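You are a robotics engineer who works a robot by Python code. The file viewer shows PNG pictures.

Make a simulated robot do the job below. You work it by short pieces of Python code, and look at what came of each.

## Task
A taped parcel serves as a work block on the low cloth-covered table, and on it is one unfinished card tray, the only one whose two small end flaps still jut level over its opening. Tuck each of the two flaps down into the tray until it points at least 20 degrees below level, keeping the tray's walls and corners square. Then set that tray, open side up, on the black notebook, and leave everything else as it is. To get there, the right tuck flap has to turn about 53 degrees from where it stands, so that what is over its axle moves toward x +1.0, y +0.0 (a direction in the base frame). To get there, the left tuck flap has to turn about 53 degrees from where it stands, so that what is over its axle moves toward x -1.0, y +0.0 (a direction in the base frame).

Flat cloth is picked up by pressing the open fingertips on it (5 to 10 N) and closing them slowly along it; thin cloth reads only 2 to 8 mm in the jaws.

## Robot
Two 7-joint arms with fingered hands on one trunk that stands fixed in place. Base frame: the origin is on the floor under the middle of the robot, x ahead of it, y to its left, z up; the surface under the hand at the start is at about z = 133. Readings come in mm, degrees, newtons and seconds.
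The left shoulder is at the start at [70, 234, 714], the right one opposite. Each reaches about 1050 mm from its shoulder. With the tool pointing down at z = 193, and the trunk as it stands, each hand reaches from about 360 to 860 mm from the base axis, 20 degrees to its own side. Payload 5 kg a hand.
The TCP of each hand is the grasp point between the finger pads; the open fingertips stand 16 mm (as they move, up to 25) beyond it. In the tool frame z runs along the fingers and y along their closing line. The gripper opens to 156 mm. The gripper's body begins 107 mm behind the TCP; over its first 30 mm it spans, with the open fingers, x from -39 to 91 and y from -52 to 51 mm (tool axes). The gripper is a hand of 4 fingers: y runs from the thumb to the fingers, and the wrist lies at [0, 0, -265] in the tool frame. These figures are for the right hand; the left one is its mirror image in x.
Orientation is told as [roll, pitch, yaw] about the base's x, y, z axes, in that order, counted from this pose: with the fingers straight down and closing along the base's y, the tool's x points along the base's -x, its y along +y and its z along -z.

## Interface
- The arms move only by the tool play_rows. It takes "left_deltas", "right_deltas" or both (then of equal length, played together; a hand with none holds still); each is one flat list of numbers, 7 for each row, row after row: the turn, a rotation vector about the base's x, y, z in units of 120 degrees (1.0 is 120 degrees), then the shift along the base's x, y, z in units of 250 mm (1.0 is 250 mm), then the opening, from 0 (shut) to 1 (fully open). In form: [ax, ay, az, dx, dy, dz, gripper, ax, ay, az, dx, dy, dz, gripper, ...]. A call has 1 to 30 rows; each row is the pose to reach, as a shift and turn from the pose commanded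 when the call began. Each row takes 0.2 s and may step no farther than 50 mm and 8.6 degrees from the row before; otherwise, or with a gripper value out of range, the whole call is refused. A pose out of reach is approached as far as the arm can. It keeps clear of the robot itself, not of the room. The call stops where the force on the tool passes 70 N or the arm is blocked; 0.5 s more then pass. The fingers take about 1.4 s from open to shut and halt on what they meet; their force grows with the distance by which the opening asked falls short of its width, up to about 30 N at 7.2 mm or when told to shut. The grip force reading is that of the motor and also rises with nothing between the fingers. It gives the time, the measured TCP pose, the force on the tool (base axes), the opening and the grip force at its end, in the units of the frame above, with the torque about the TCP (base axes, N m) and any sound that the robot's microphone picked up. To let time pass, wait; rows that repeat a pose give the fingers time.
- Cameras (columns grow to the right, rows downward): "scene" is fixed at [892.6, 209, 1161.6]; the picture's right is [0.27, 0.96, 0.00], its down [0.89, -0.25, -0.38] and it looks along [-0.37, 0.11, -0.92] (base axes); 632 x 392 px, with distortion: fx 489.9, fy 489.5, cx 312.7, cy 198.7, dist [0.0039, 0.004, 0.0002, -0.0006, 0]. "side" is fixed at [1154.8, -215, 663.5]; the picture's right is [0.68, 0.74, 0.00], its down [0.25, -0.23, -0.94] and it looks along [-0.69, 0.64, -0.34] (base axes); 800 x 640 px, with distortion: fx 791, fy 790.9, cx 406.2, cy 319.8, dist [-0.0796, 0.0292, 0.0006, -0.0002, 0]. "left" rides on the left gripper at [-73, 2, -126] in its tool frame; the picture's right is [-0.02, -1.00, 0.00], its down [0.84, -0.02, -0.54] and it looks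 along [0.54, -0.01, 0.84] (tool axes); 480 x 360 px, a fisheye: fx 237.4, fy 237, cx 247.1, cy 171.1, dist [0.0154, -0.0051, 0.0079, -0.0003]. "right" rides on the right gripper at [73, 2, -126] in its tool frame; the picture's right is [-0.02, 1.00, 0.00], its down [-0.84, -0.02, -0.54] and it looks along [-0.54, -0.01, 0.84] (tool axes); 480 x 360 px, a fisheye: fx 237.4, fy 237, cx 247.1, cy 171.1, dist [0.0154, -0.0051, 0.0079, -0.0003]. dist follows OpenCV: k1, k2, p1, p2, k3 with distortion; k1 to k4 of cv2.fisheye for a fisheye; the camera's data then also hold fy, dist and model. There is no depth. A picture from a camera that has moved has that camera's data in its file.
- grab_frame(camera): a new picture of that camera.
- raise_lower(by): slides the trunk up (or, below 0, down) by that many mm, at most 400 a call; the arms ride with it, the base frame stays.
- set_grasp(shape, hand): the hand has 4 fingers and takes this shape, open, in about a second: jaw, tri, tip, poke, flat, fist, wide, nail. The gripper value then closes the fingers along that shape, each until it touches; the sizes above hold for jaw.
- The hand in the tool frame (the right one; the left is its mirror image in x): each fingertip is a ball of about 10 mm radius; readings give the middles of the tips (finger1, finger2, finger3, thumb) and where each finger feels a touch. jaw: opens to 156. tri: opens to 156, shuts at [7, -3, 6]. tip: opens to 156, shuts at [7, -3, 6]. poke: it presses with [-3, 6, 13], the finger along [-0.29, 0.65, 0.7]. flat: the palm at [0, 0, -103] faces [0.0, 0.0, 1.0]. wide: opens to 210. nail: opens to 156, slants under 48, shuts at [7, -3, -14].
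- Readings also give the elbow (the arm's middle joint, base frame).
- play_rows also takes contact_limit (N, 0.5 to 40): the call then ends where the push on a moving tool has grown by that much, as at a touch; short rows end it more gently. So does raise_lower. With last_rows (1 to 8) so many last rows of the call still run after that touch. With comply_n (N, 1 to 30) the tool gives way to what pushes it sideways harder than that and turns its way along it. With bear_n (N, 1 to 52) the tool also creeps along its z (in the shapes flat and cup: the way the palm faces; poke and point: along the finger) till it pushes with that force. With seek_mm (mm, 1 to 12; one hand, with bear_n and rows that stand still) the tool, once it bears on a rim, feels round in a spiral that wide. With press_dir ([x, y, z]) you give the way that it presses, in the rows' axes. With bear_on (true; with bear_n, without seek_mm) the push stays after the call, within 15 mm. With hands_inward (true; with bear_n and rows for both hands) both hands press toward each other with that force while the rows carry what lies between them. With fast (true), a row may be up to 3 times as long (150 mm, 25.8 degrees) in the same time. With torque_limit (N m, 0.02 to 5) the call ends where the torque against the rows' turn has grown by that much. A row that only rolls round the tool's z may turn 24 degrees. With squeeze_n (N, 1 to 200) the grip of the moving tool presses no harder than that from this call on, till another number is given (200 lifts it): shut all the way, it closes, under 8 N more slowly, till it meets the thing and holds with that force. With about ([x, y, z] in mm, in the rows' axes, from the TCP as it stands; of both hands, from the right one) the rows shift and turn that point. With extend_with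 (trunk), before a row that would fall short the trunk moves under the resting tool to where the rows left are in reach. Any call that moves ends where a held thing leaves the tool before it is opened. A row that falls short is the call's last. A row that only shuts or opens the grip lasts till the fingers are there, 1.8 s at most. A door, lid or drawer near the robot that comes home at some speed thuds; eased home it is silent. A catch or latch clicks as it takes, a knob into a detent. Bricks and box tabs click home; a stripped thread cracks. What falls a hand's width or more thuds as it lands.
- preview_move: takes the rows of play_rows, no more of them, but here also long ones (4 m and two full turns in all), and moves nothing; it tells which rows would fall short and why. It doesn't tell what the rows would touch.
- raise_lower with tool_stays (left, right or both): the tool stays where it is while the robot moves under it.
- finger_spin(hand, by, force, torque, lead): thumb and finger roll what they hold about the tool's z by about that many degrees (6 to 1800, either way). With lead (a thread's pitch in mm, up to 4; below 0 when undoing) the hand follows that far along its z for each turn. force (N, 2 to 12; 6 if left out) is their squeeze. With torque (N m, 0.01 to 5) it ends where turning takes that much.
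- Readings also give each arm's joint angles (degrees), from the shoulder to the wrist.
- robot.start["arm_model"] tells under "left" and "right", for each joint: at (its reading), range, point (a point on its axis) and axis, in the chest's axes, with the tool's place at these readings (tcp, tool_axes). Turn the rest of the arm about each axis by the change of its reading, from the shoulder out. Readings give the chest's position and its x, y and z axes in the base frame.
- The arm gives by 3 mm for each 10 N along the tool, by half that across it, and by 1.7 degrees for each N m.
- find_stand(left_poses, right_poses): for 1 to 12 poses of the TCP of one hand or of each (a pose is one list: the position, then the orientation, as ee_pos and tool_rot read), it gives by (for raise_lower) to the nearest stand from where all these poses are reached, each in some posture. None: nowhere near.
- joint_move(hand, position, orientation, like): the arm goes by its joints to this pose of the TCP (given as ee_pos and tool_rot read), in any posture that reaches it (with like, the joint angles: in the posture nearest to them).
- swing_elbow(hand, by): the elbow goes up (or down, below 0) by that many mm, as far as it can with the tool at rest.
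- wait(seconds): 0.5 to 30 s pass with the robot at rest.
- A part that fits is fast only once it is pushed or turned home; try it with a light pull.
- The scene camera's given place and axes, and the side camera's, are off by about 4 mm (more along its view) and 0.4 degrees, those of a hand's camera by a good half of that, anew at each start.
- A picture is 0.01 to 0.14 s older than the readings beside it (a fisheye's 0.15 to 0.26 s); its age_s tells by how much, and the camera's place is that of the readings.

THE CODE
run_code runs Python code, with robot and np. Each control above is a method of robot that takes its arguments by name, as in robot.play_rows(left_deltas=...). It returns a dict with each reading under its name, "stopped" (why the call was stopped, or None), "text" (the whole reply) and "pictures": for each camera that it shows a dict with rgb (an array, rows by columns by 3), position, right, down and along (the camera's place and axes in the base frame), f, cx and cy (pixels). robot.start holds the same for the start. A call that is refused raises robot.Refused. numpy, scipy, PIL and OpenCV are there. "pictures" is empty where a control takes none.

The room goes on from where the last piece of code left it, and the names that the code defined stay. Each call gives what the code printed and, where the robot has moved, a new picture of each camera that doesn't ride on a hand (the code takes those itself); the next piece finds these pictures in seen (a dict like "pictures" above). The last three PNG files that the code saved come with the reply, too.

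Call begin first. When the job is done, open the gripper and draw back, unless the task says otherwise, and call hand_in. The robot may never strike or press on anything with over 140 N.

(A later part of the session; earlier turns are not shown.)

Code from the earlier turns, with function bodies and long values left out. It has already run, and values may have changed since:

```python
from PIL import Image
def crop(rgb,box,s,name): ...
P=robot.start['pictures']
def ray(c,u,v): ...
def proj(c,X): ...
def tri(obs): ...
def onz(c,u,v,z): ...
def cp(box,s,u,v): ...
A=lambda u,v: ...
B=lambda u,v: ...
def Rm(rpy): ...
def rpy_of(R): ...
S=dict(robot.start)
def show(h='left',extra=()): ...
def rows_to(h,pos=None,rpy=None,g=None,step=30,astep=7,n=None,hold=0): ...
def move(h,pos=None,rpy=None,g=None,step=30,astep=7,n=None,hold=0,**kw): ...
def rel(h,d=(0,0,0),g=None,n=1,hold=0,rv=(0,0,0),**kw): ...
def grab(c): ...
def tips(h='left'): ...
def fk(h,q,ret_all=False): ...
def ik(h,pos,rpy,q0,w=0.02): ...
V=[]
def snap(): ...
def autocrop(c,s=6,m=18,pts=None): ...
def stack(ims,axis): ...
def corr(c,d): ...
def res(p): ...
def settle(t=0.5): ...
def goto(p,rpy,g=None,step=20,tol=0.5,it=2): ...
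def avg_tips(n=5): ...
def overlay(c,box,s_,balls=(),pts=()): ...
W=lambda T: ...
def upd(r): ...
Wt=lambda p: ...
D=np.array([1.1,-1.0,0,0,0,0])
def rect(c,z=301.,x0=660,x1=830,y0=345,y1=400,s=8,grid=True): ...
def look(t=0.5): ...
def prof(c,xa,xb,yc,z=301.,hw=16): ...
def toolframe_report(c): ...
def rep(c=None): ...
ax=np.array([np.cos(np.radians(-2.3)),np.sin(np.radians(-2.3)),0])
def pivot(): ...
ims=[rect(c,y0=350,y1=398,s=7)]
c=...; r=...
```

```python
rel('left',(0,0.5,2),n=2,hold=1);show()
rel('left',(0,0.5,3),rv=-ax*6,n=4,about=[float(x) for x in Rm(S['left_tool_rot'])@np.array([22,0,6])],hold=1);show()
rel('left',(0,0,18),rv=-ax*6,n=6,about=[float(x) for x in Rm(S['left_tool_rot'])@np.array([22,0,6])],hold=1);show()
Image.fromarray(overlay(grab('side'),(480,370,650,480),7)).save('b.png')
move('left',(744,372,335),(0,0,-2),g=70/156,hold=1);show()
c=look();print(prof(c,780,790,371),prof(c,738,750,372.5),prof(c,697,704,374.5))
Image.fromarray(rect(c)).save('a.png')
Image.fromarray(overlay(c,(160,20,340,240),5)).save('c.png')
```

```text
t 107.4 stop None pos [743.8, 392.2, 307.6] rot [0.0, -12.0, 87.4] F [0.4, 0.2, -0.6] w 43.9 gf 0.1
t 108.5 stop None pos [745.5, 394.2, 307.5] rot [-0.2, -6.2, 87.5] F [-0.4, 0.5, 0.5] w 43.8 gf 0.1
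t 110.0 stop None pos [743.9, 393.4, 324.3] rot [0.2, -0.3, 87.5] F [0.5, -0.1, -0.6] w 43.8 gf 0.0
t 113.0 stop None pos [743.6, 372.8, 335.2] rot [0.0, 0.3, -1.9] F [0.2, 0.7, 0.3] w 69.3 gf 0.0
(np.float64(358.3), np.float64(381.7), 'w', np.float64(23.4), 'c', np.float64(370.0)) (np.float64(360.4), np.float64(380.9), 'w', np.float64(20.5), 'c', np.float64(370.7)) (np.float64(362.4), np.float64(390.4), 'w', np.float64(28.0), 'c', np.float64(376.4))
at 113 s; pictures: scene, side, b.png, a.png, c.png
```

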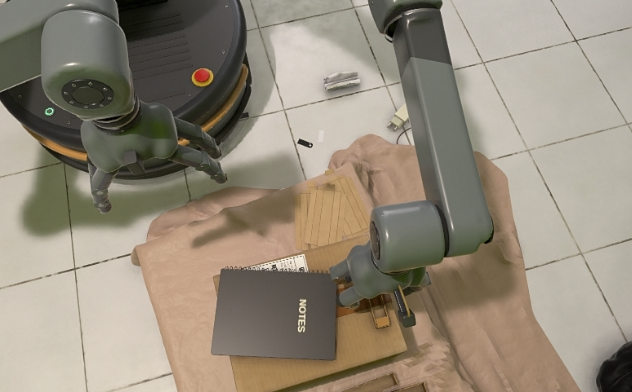

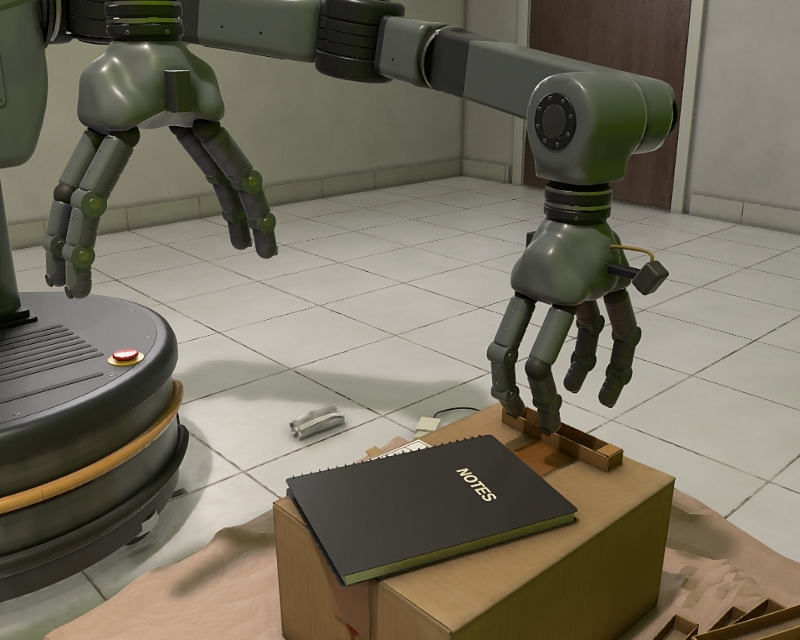

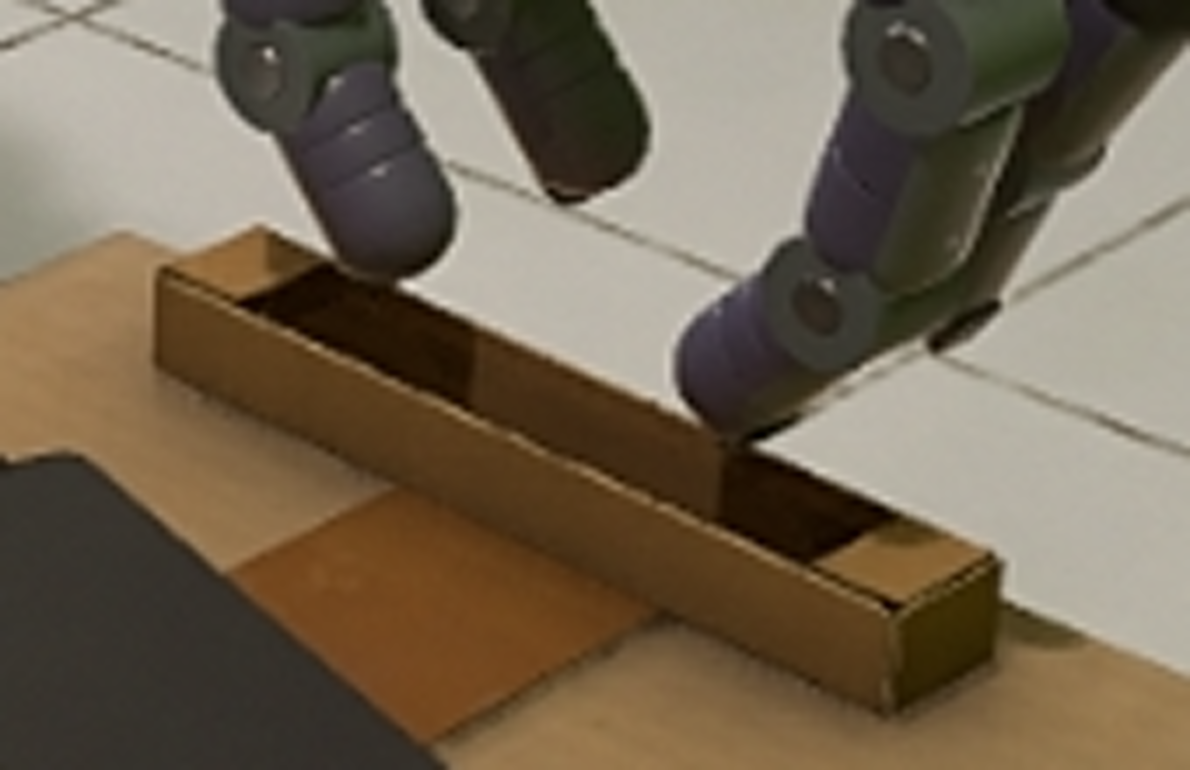

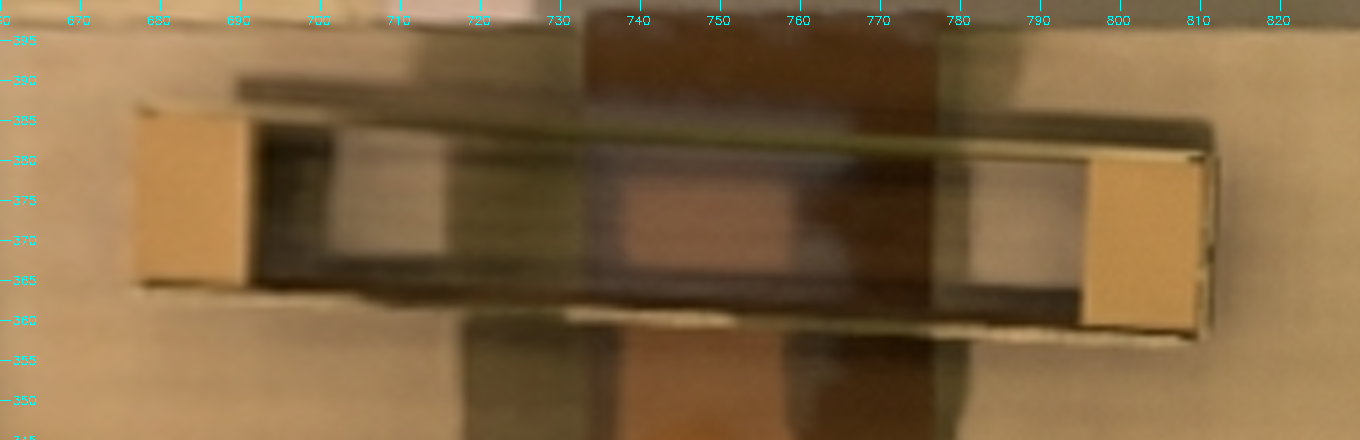

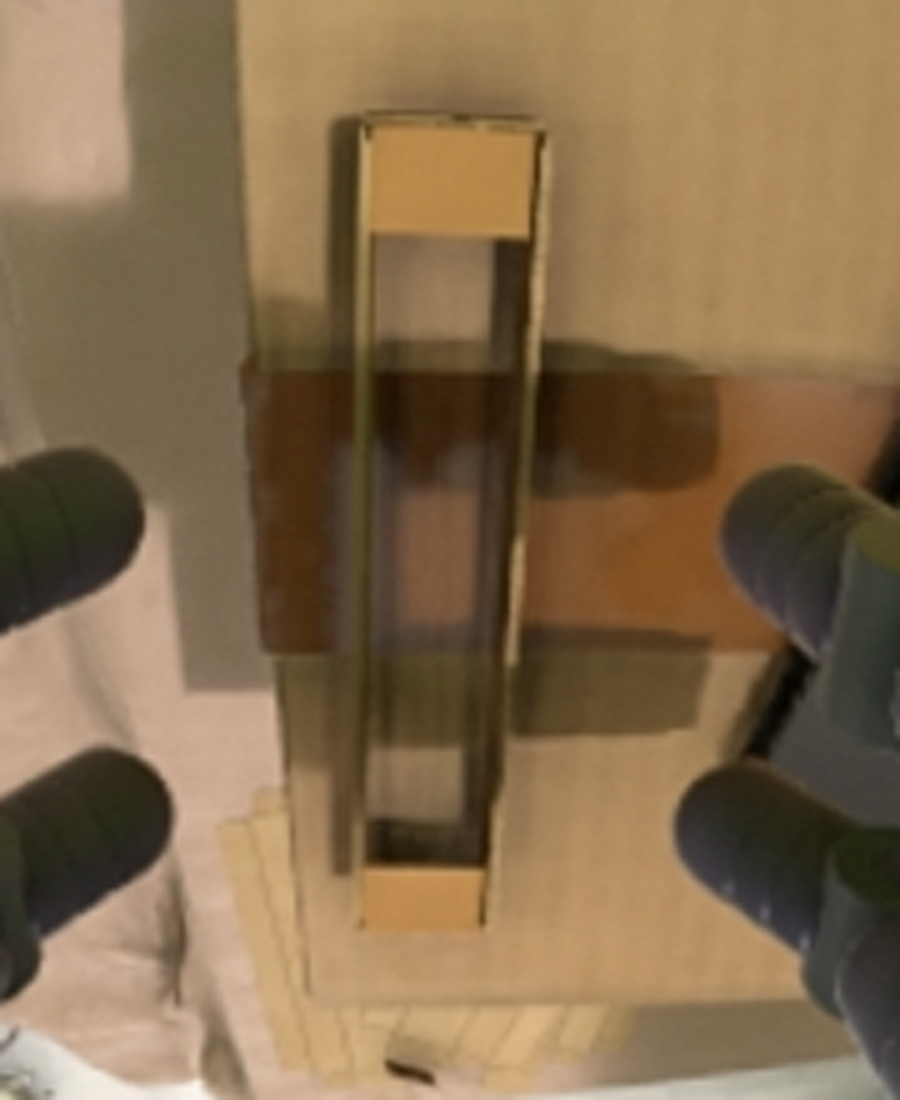

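```python
move('left',(748,377,316),(0,0,-2.3),g=60/156,hold=1);show()
cs_=[look() for k in range(4)]
c=dict(cs_[0]);c['rgb']=np.mean([x['rgb'] for x in cs_],0).astype(np.uint8)
a=rect(c,x0=780,x1=820,y0=352,y1=388,s=20)
c0=corr(V[2],D)
b=rect(c0,x0=780,x1=820,y0=371,y1=407,s=20)
Image.fromarray(np.hstack([a,b])).save('a.png')
print(prof(c,780,790,371))
```

```text
t 114.3 stop None pos [748.7, 376.5, 316.0] rot [-0.1, -0.2, -2.4] F [0.4, -0.2, 0.6] w 59.2 gf 0.0
(np.float64(357.9), np.float64(386.9), 'w', np.float64(29.0), 'c', np.float64(372.4))
at 116 s; pictures: scene, side, a.png
```

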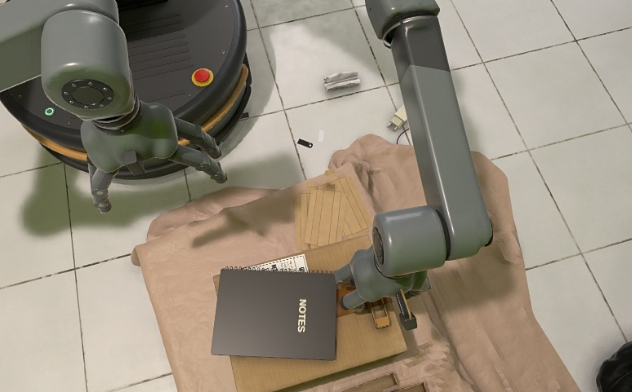

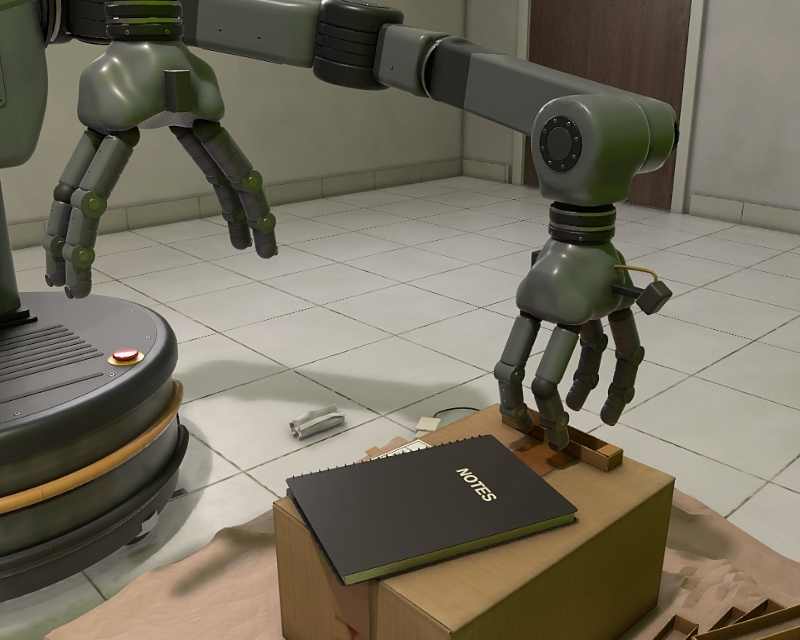

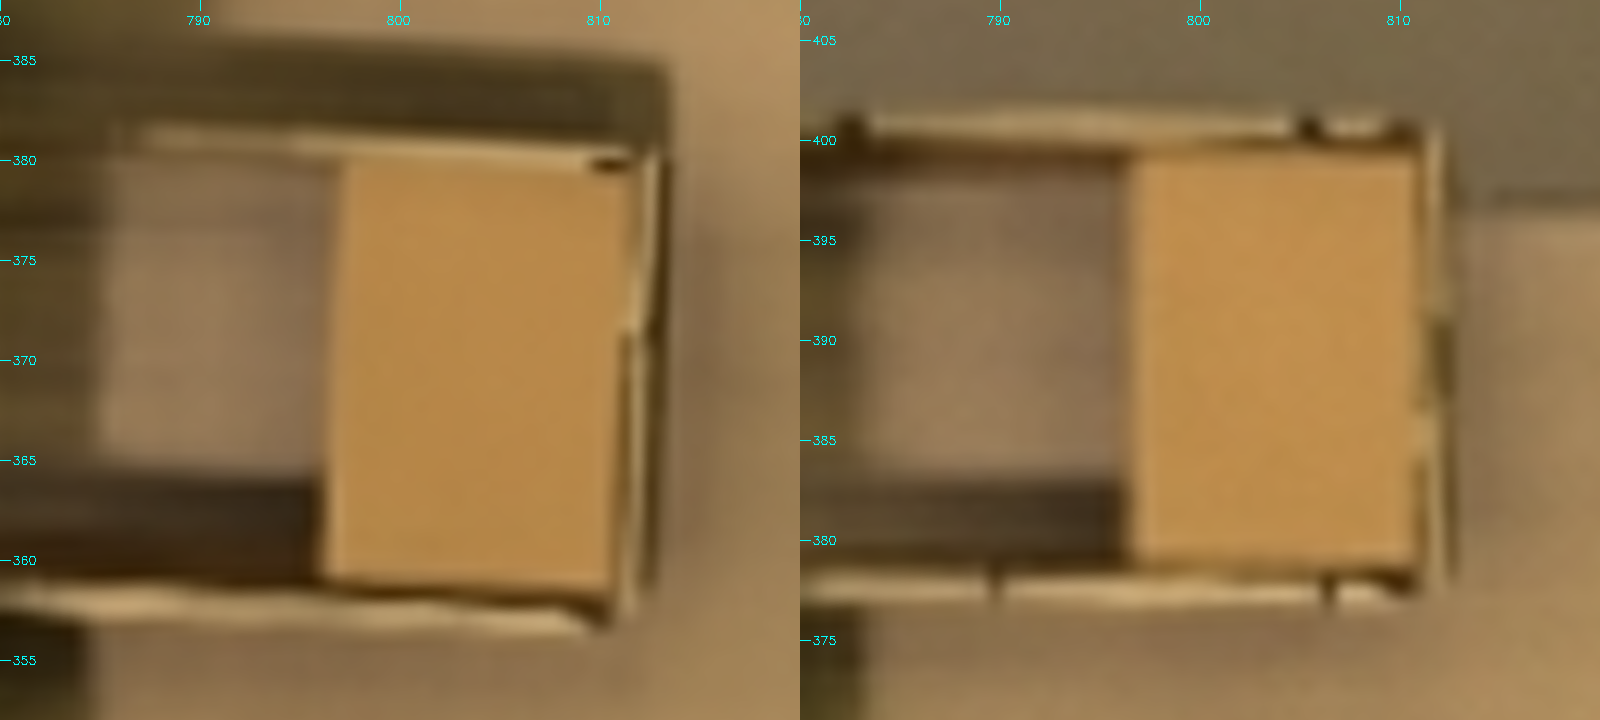

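```python
rel('left',(0,0,22),n=2,hold=1)
move('left',(745.0,394.0,338),(0,0,87.5),g=89/156,hold=1);show()
rel('left',(0,0,-14),n=3,hold=1);c=look();show(extra=('fingertips',))
print(prof(c,735,755,372.5));print(tips().round(1))
Image.fromarray(rect(c)).save('a.png')
Image.fromarray(overlay(grab('side'),(480,370,650,480),7)).save('b.png')
Image.fromarray(overlay(c,(110,100,390,260),5,tips())).save('c.png')
```

```text
t 120.3 stop None pos [744.6, 393.0, 339.0] rot [-0.3, 0.2, 87.4] F [-0.1, -0.1, -1.1] w 88.8 gf 0.0
t 121.8 stop None pos [745.1, 394.4, 324.7] rot [-0.3, 0.2, 87.3] F [-0.9, -0.9, 0.4] w 88.8 gf 0.1 ('fingertips', [[-22.3, 53.9, 5.4], [22.3, 54.2, 6.2], [21.9, -53.1, 6.0], [-22.4, -53.9, 6.8]])
(np.float64(360.0), np.float64(383.0), 'w', np.float64(23.0), 'c', np.float64(371.5))
[[692.3 419.2 318.9]
 [689.9 374.7 318.3]
 [797.1 370.  319.1]
 [800.  414.2 318.1]]
at 122 s; pictures: scene, side, a.png, b.png, c.png
```

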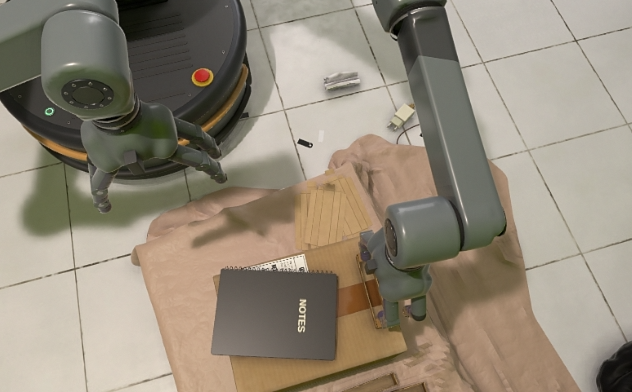

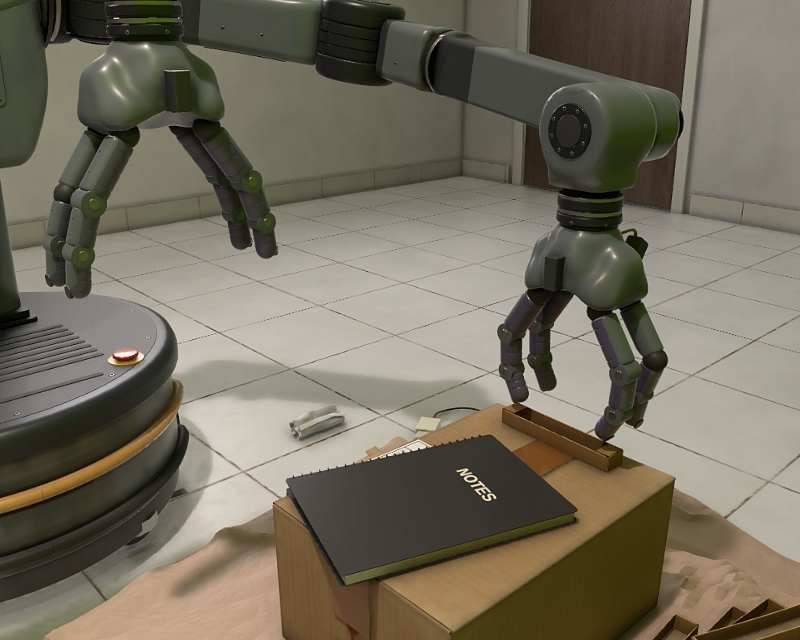

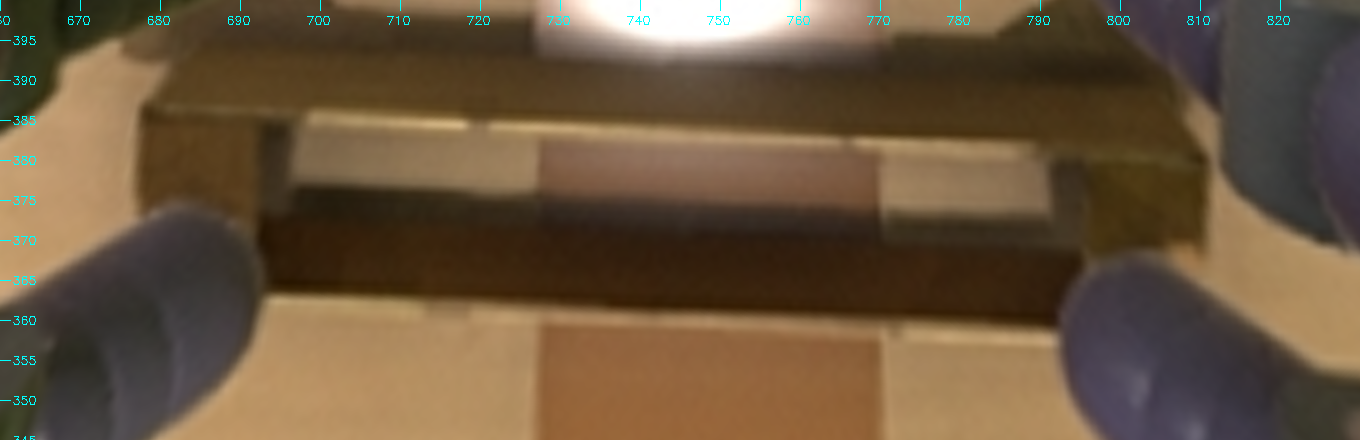

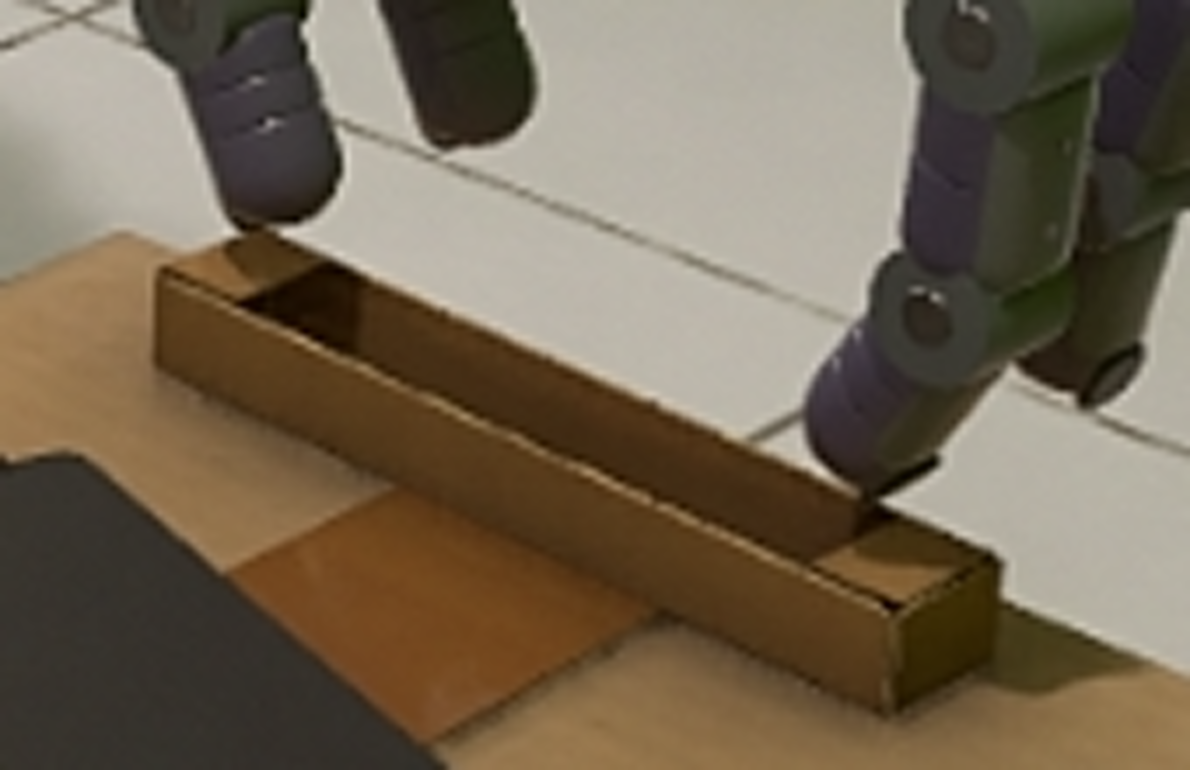

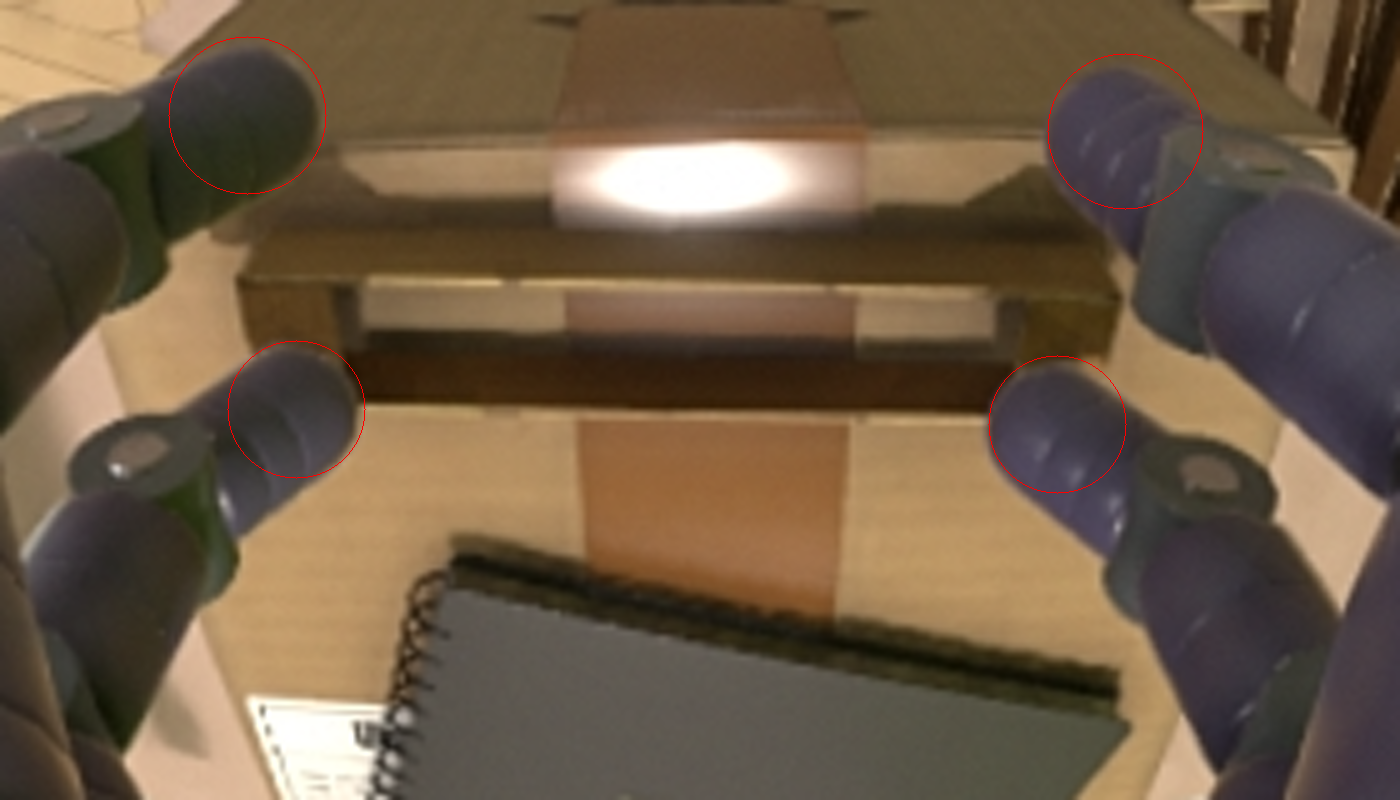

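```python
rel('left',(0.5,-0.7,-5),n=3,hold=1);c=rep()
ims=[];sv=[]
for k in range(3):
    r=rel('left',(0,0,-2),n=3,contact_limit=3);c=rep();ims.append(rect(c,y0=350,y1=398,s=7))
    sv.append(overlay(grab('side'),(490,385,640,480),6))
    if r['stopped']: print(r['stopped']);break
Image.fromarray(np.vstack(ims)).save('a.png')
Image.fromarray(np.vstack(sv)).save('b.png')
```

```text
z [745.5, 391.7, 319.5] [-0.3, 0.2, 87.3] rim [360.4, 383.4, 'w', 23.0, 'c', 371.9] F [-0.13, -0.26, -0.44] touch None
z [745.6, 391.8, 317.0] [-0.3, 0.2, 87.3] rim [361.4, 383.9, 'w', 22.5, 'c', 372.7] F [0.06, 0.08, 0.12] touch None
z [744.4, 391.9, 316.7] [-0.3, 0.2, 87.3] rim [359.6, 382.6, 'w', 23.0, 'c', 371.1] F [-0.06, -0.11, 0.31] touch None
z [744.7, 391.7, 313.2] [-0.3, 0.2, 87.3] rim [360.5, 383.4, 'w', 22.9, 'c', 372.0] F [0.26, -0.19, 0.5] touch None
at 128 s; pictures: scene, side, a.png, b.png
```

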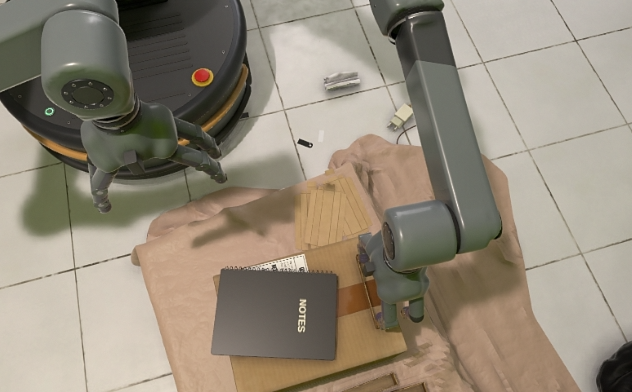

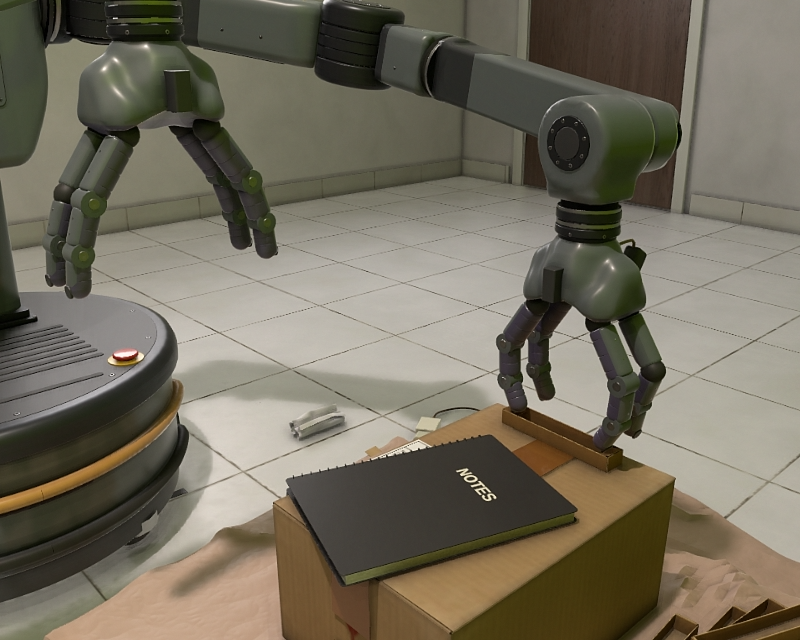

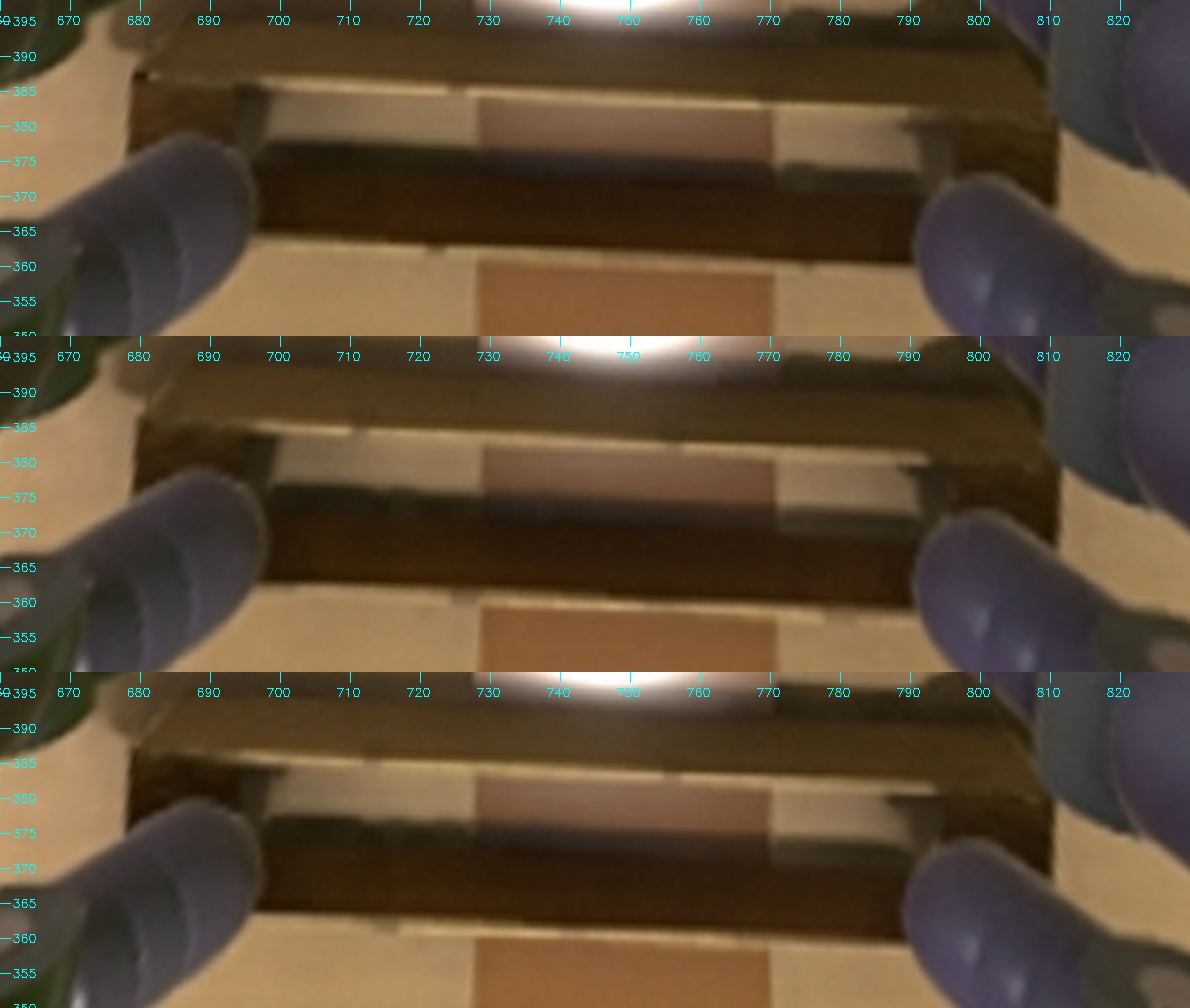

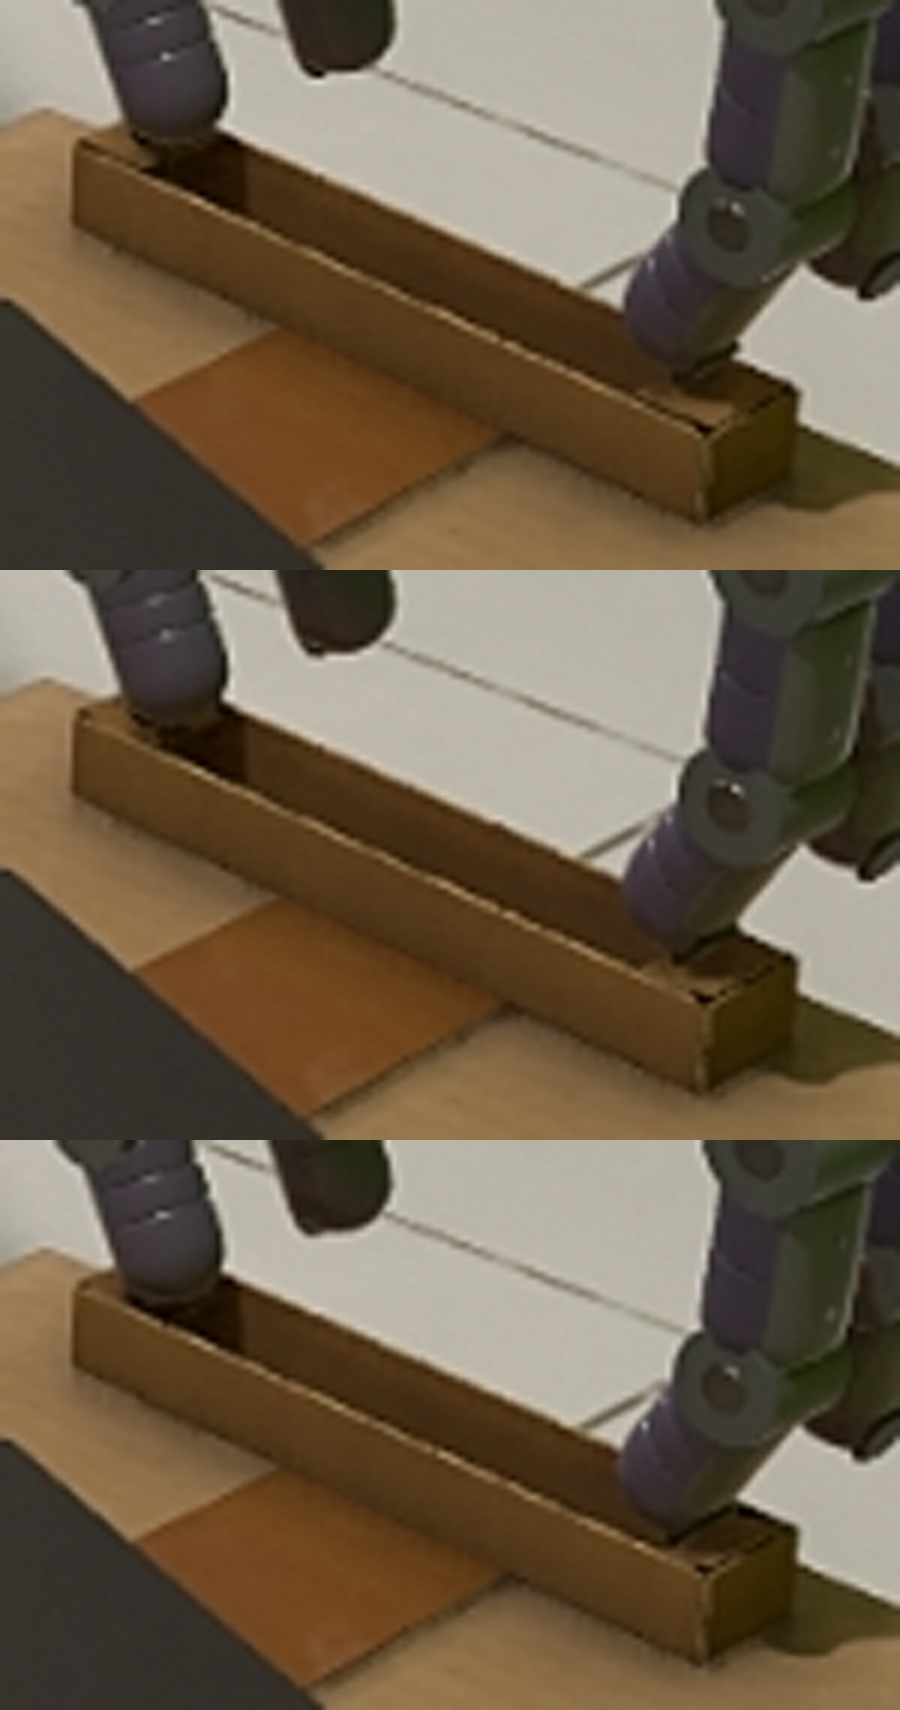

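```python
cam_t=Rm([0,0,0]).T@(np.array(P['left']['position'])-np.array(robot.start['left_ee_pos']))
print(cam_t)
def tcp_of(c):
    R=np.array([c['right'],c['down'],c['along']]).T
    return np.array(c['position'])-R@D[:3]-Rm(S['left_tool_rot'])@cam_t
def rep2():
    c=rep();t=tcp_of(c);print('   tcp by camera',t.round(1),'far pair mid',(t+Rm(S['left_tool_rot'])@np.array([22,0,6])).round(1),'w',S['left_grip_width'])
    return c
c=rep2()
ims=[];sv=[]
for dy,dz,w in [(0.7,-2.2,92.4),(0,-2.0,95.8)]:
    rel('left',g=w/156,hold=1)
    r=rel('left',(0,dy,dz),n=3,contact_limit=3);c=rep2();ims.append(rect(c,y0=350,y1=398,s=7))
    sv.append(overlay(grab('side'),(490,385,640,480),7))
    if r['stopped']: print(r['stopped']);break
Image.fromarray(np.vstack(ims)).save('a.png')
Image.fromarray(np.vstack(sv)).save('b.png')
```

```text
[ -72.5    0.8 -125.6]
z [744.7, 391.6, 313.1] [-0.3, 0.2, 87.3] rim [360.5, 383.4, 'w', 22.9, 'c', 372.0] F [-0.14, 0.14, 0.53] touch None
   tcp by camera [743.7 392.2 313.7] far pair mid [742.7 370.2 307.7] w 88.8
z [742.9, 392.1, 311.4] [-0.3, 0.2, 87.3] rim [358.9, 382.4, 'w', 23.5, 'c', 370.7] F [0.31, 0.18, 0.46] touch None
   tcp by camera [743.3 392.3 311.8] far pair mid [742.3 370.3 305.8] w 91.7
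z [744.7, 391.7, 310.3] [-0.3, 0.2, 87.3] rim [359.2, 382.8, 'w', 23.6, 'c', 371.0] F [-0.06, -0.33, 0.16] touch None
   tcp by camera [743.3 392.5 310.4] far pair mid [742.3 370.5 304.4] w 95.1
at 132 s; pictures: scene, side, a.png, b.png
```

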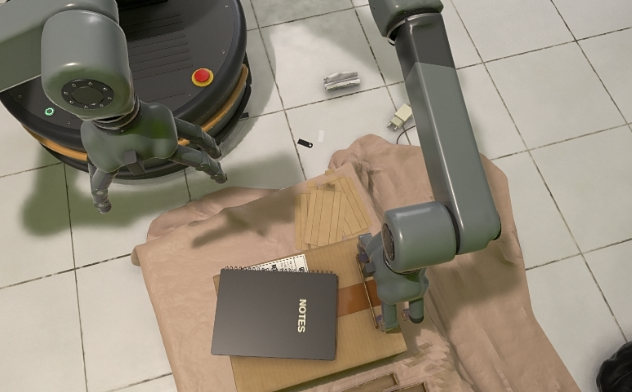

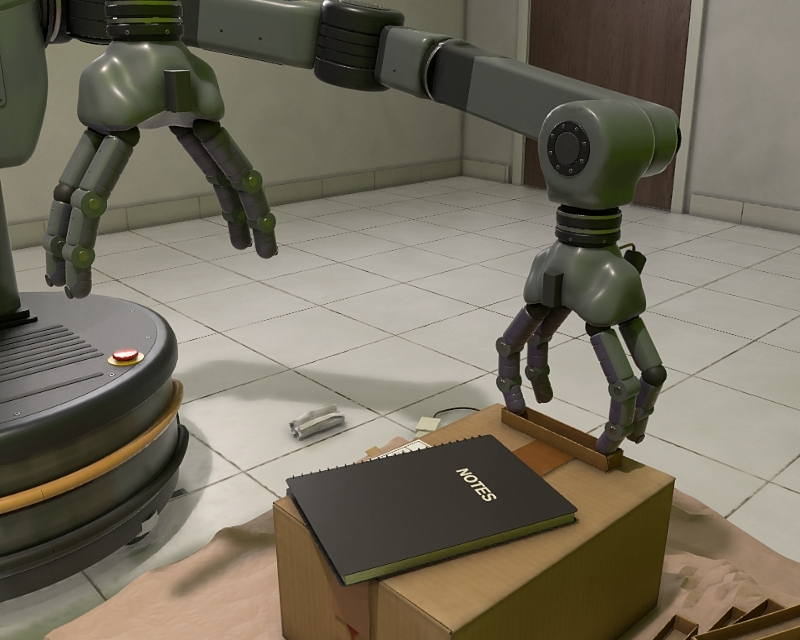

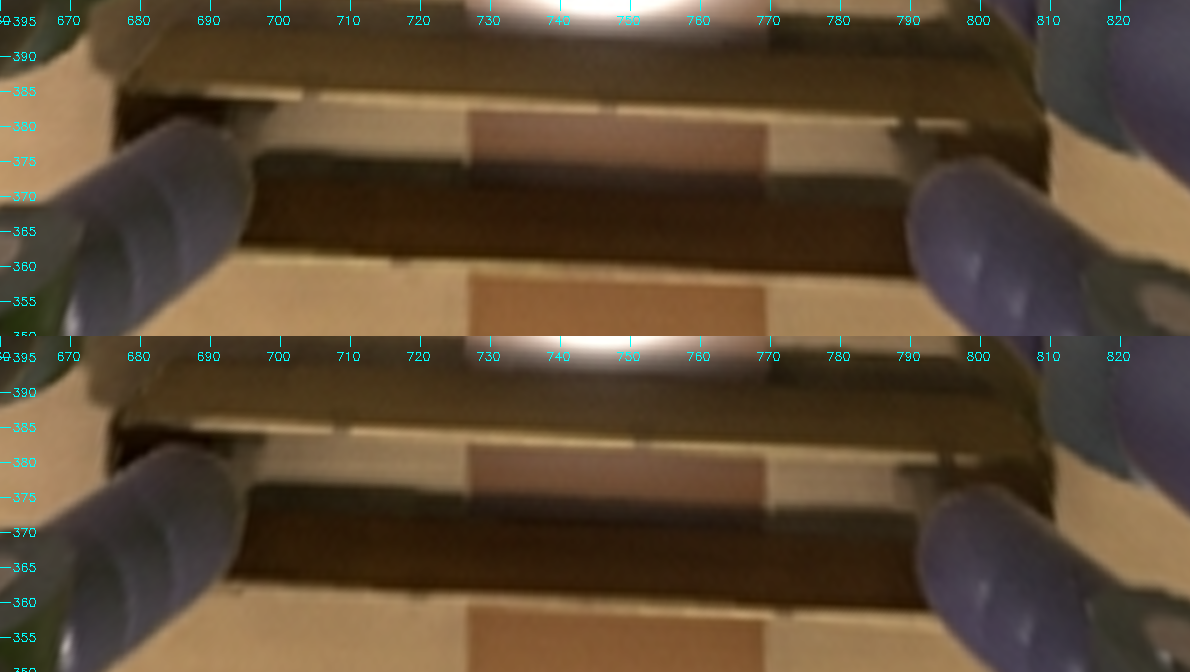

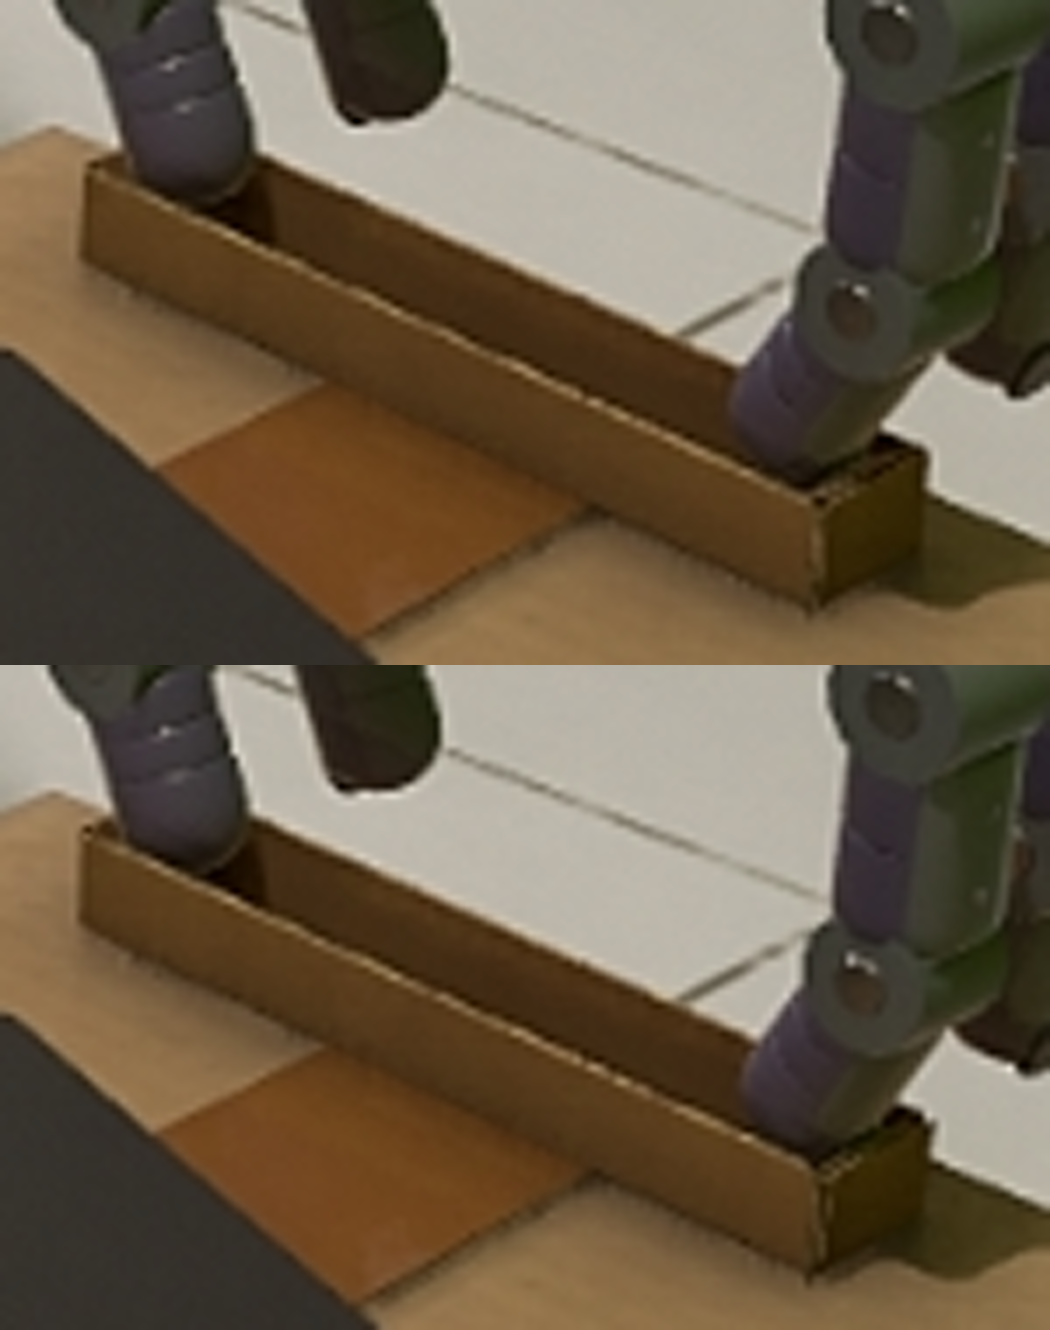

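```python
r=rel('left',(0,0.3,-2.2),n=4,contact_limit=3);c=rep2();i0=rect(c,y0=350,y1=398,s=8)
s0=overlay(grab('side'),(490,385,640,480),7)
rel('left',g=72/156,hold=2)
rel('left',(0,0,18),n=6,hold=1);c=rep2();i1=rect(c,y0=350,y1=398,s=8)
s1=overlay(grab('side'),(490,385,640,480),7)
Image.fromarray(np.vstack([i0,i1])).save('a.png')
Image.fromarray(np.vstack([s0,s1])).save('b.png')
```

```text
z [745.8, 392.3, 308.6] [-0.3, 0.2, 87.3] rim [360.9, 384.3, 'w', 23.4, 'c', 372.6] F [-0.01, 0.35, 1.06] touch [None, [22.2, 64.6, 11.5], [22.1, -64.7, 10.7], None]
   tcp by camera [744.9 393.5 307.7] far pair mid [743.9 371.5 301.7] w 95.7
z [745.4, 392.8, 325.7] [-0.3, 0.2, 87.3] rim [360.1, 383.0, 'w', 22.9, 'c', 371.6] F [0.43, -0.34, 0.17] touch None
   tcp by camera [744.6 393.3 325.4] far pair mid [743.6 371.3 319.4] w 72.0
at 137 s; pictures: scene, side, a.png, b.png
```

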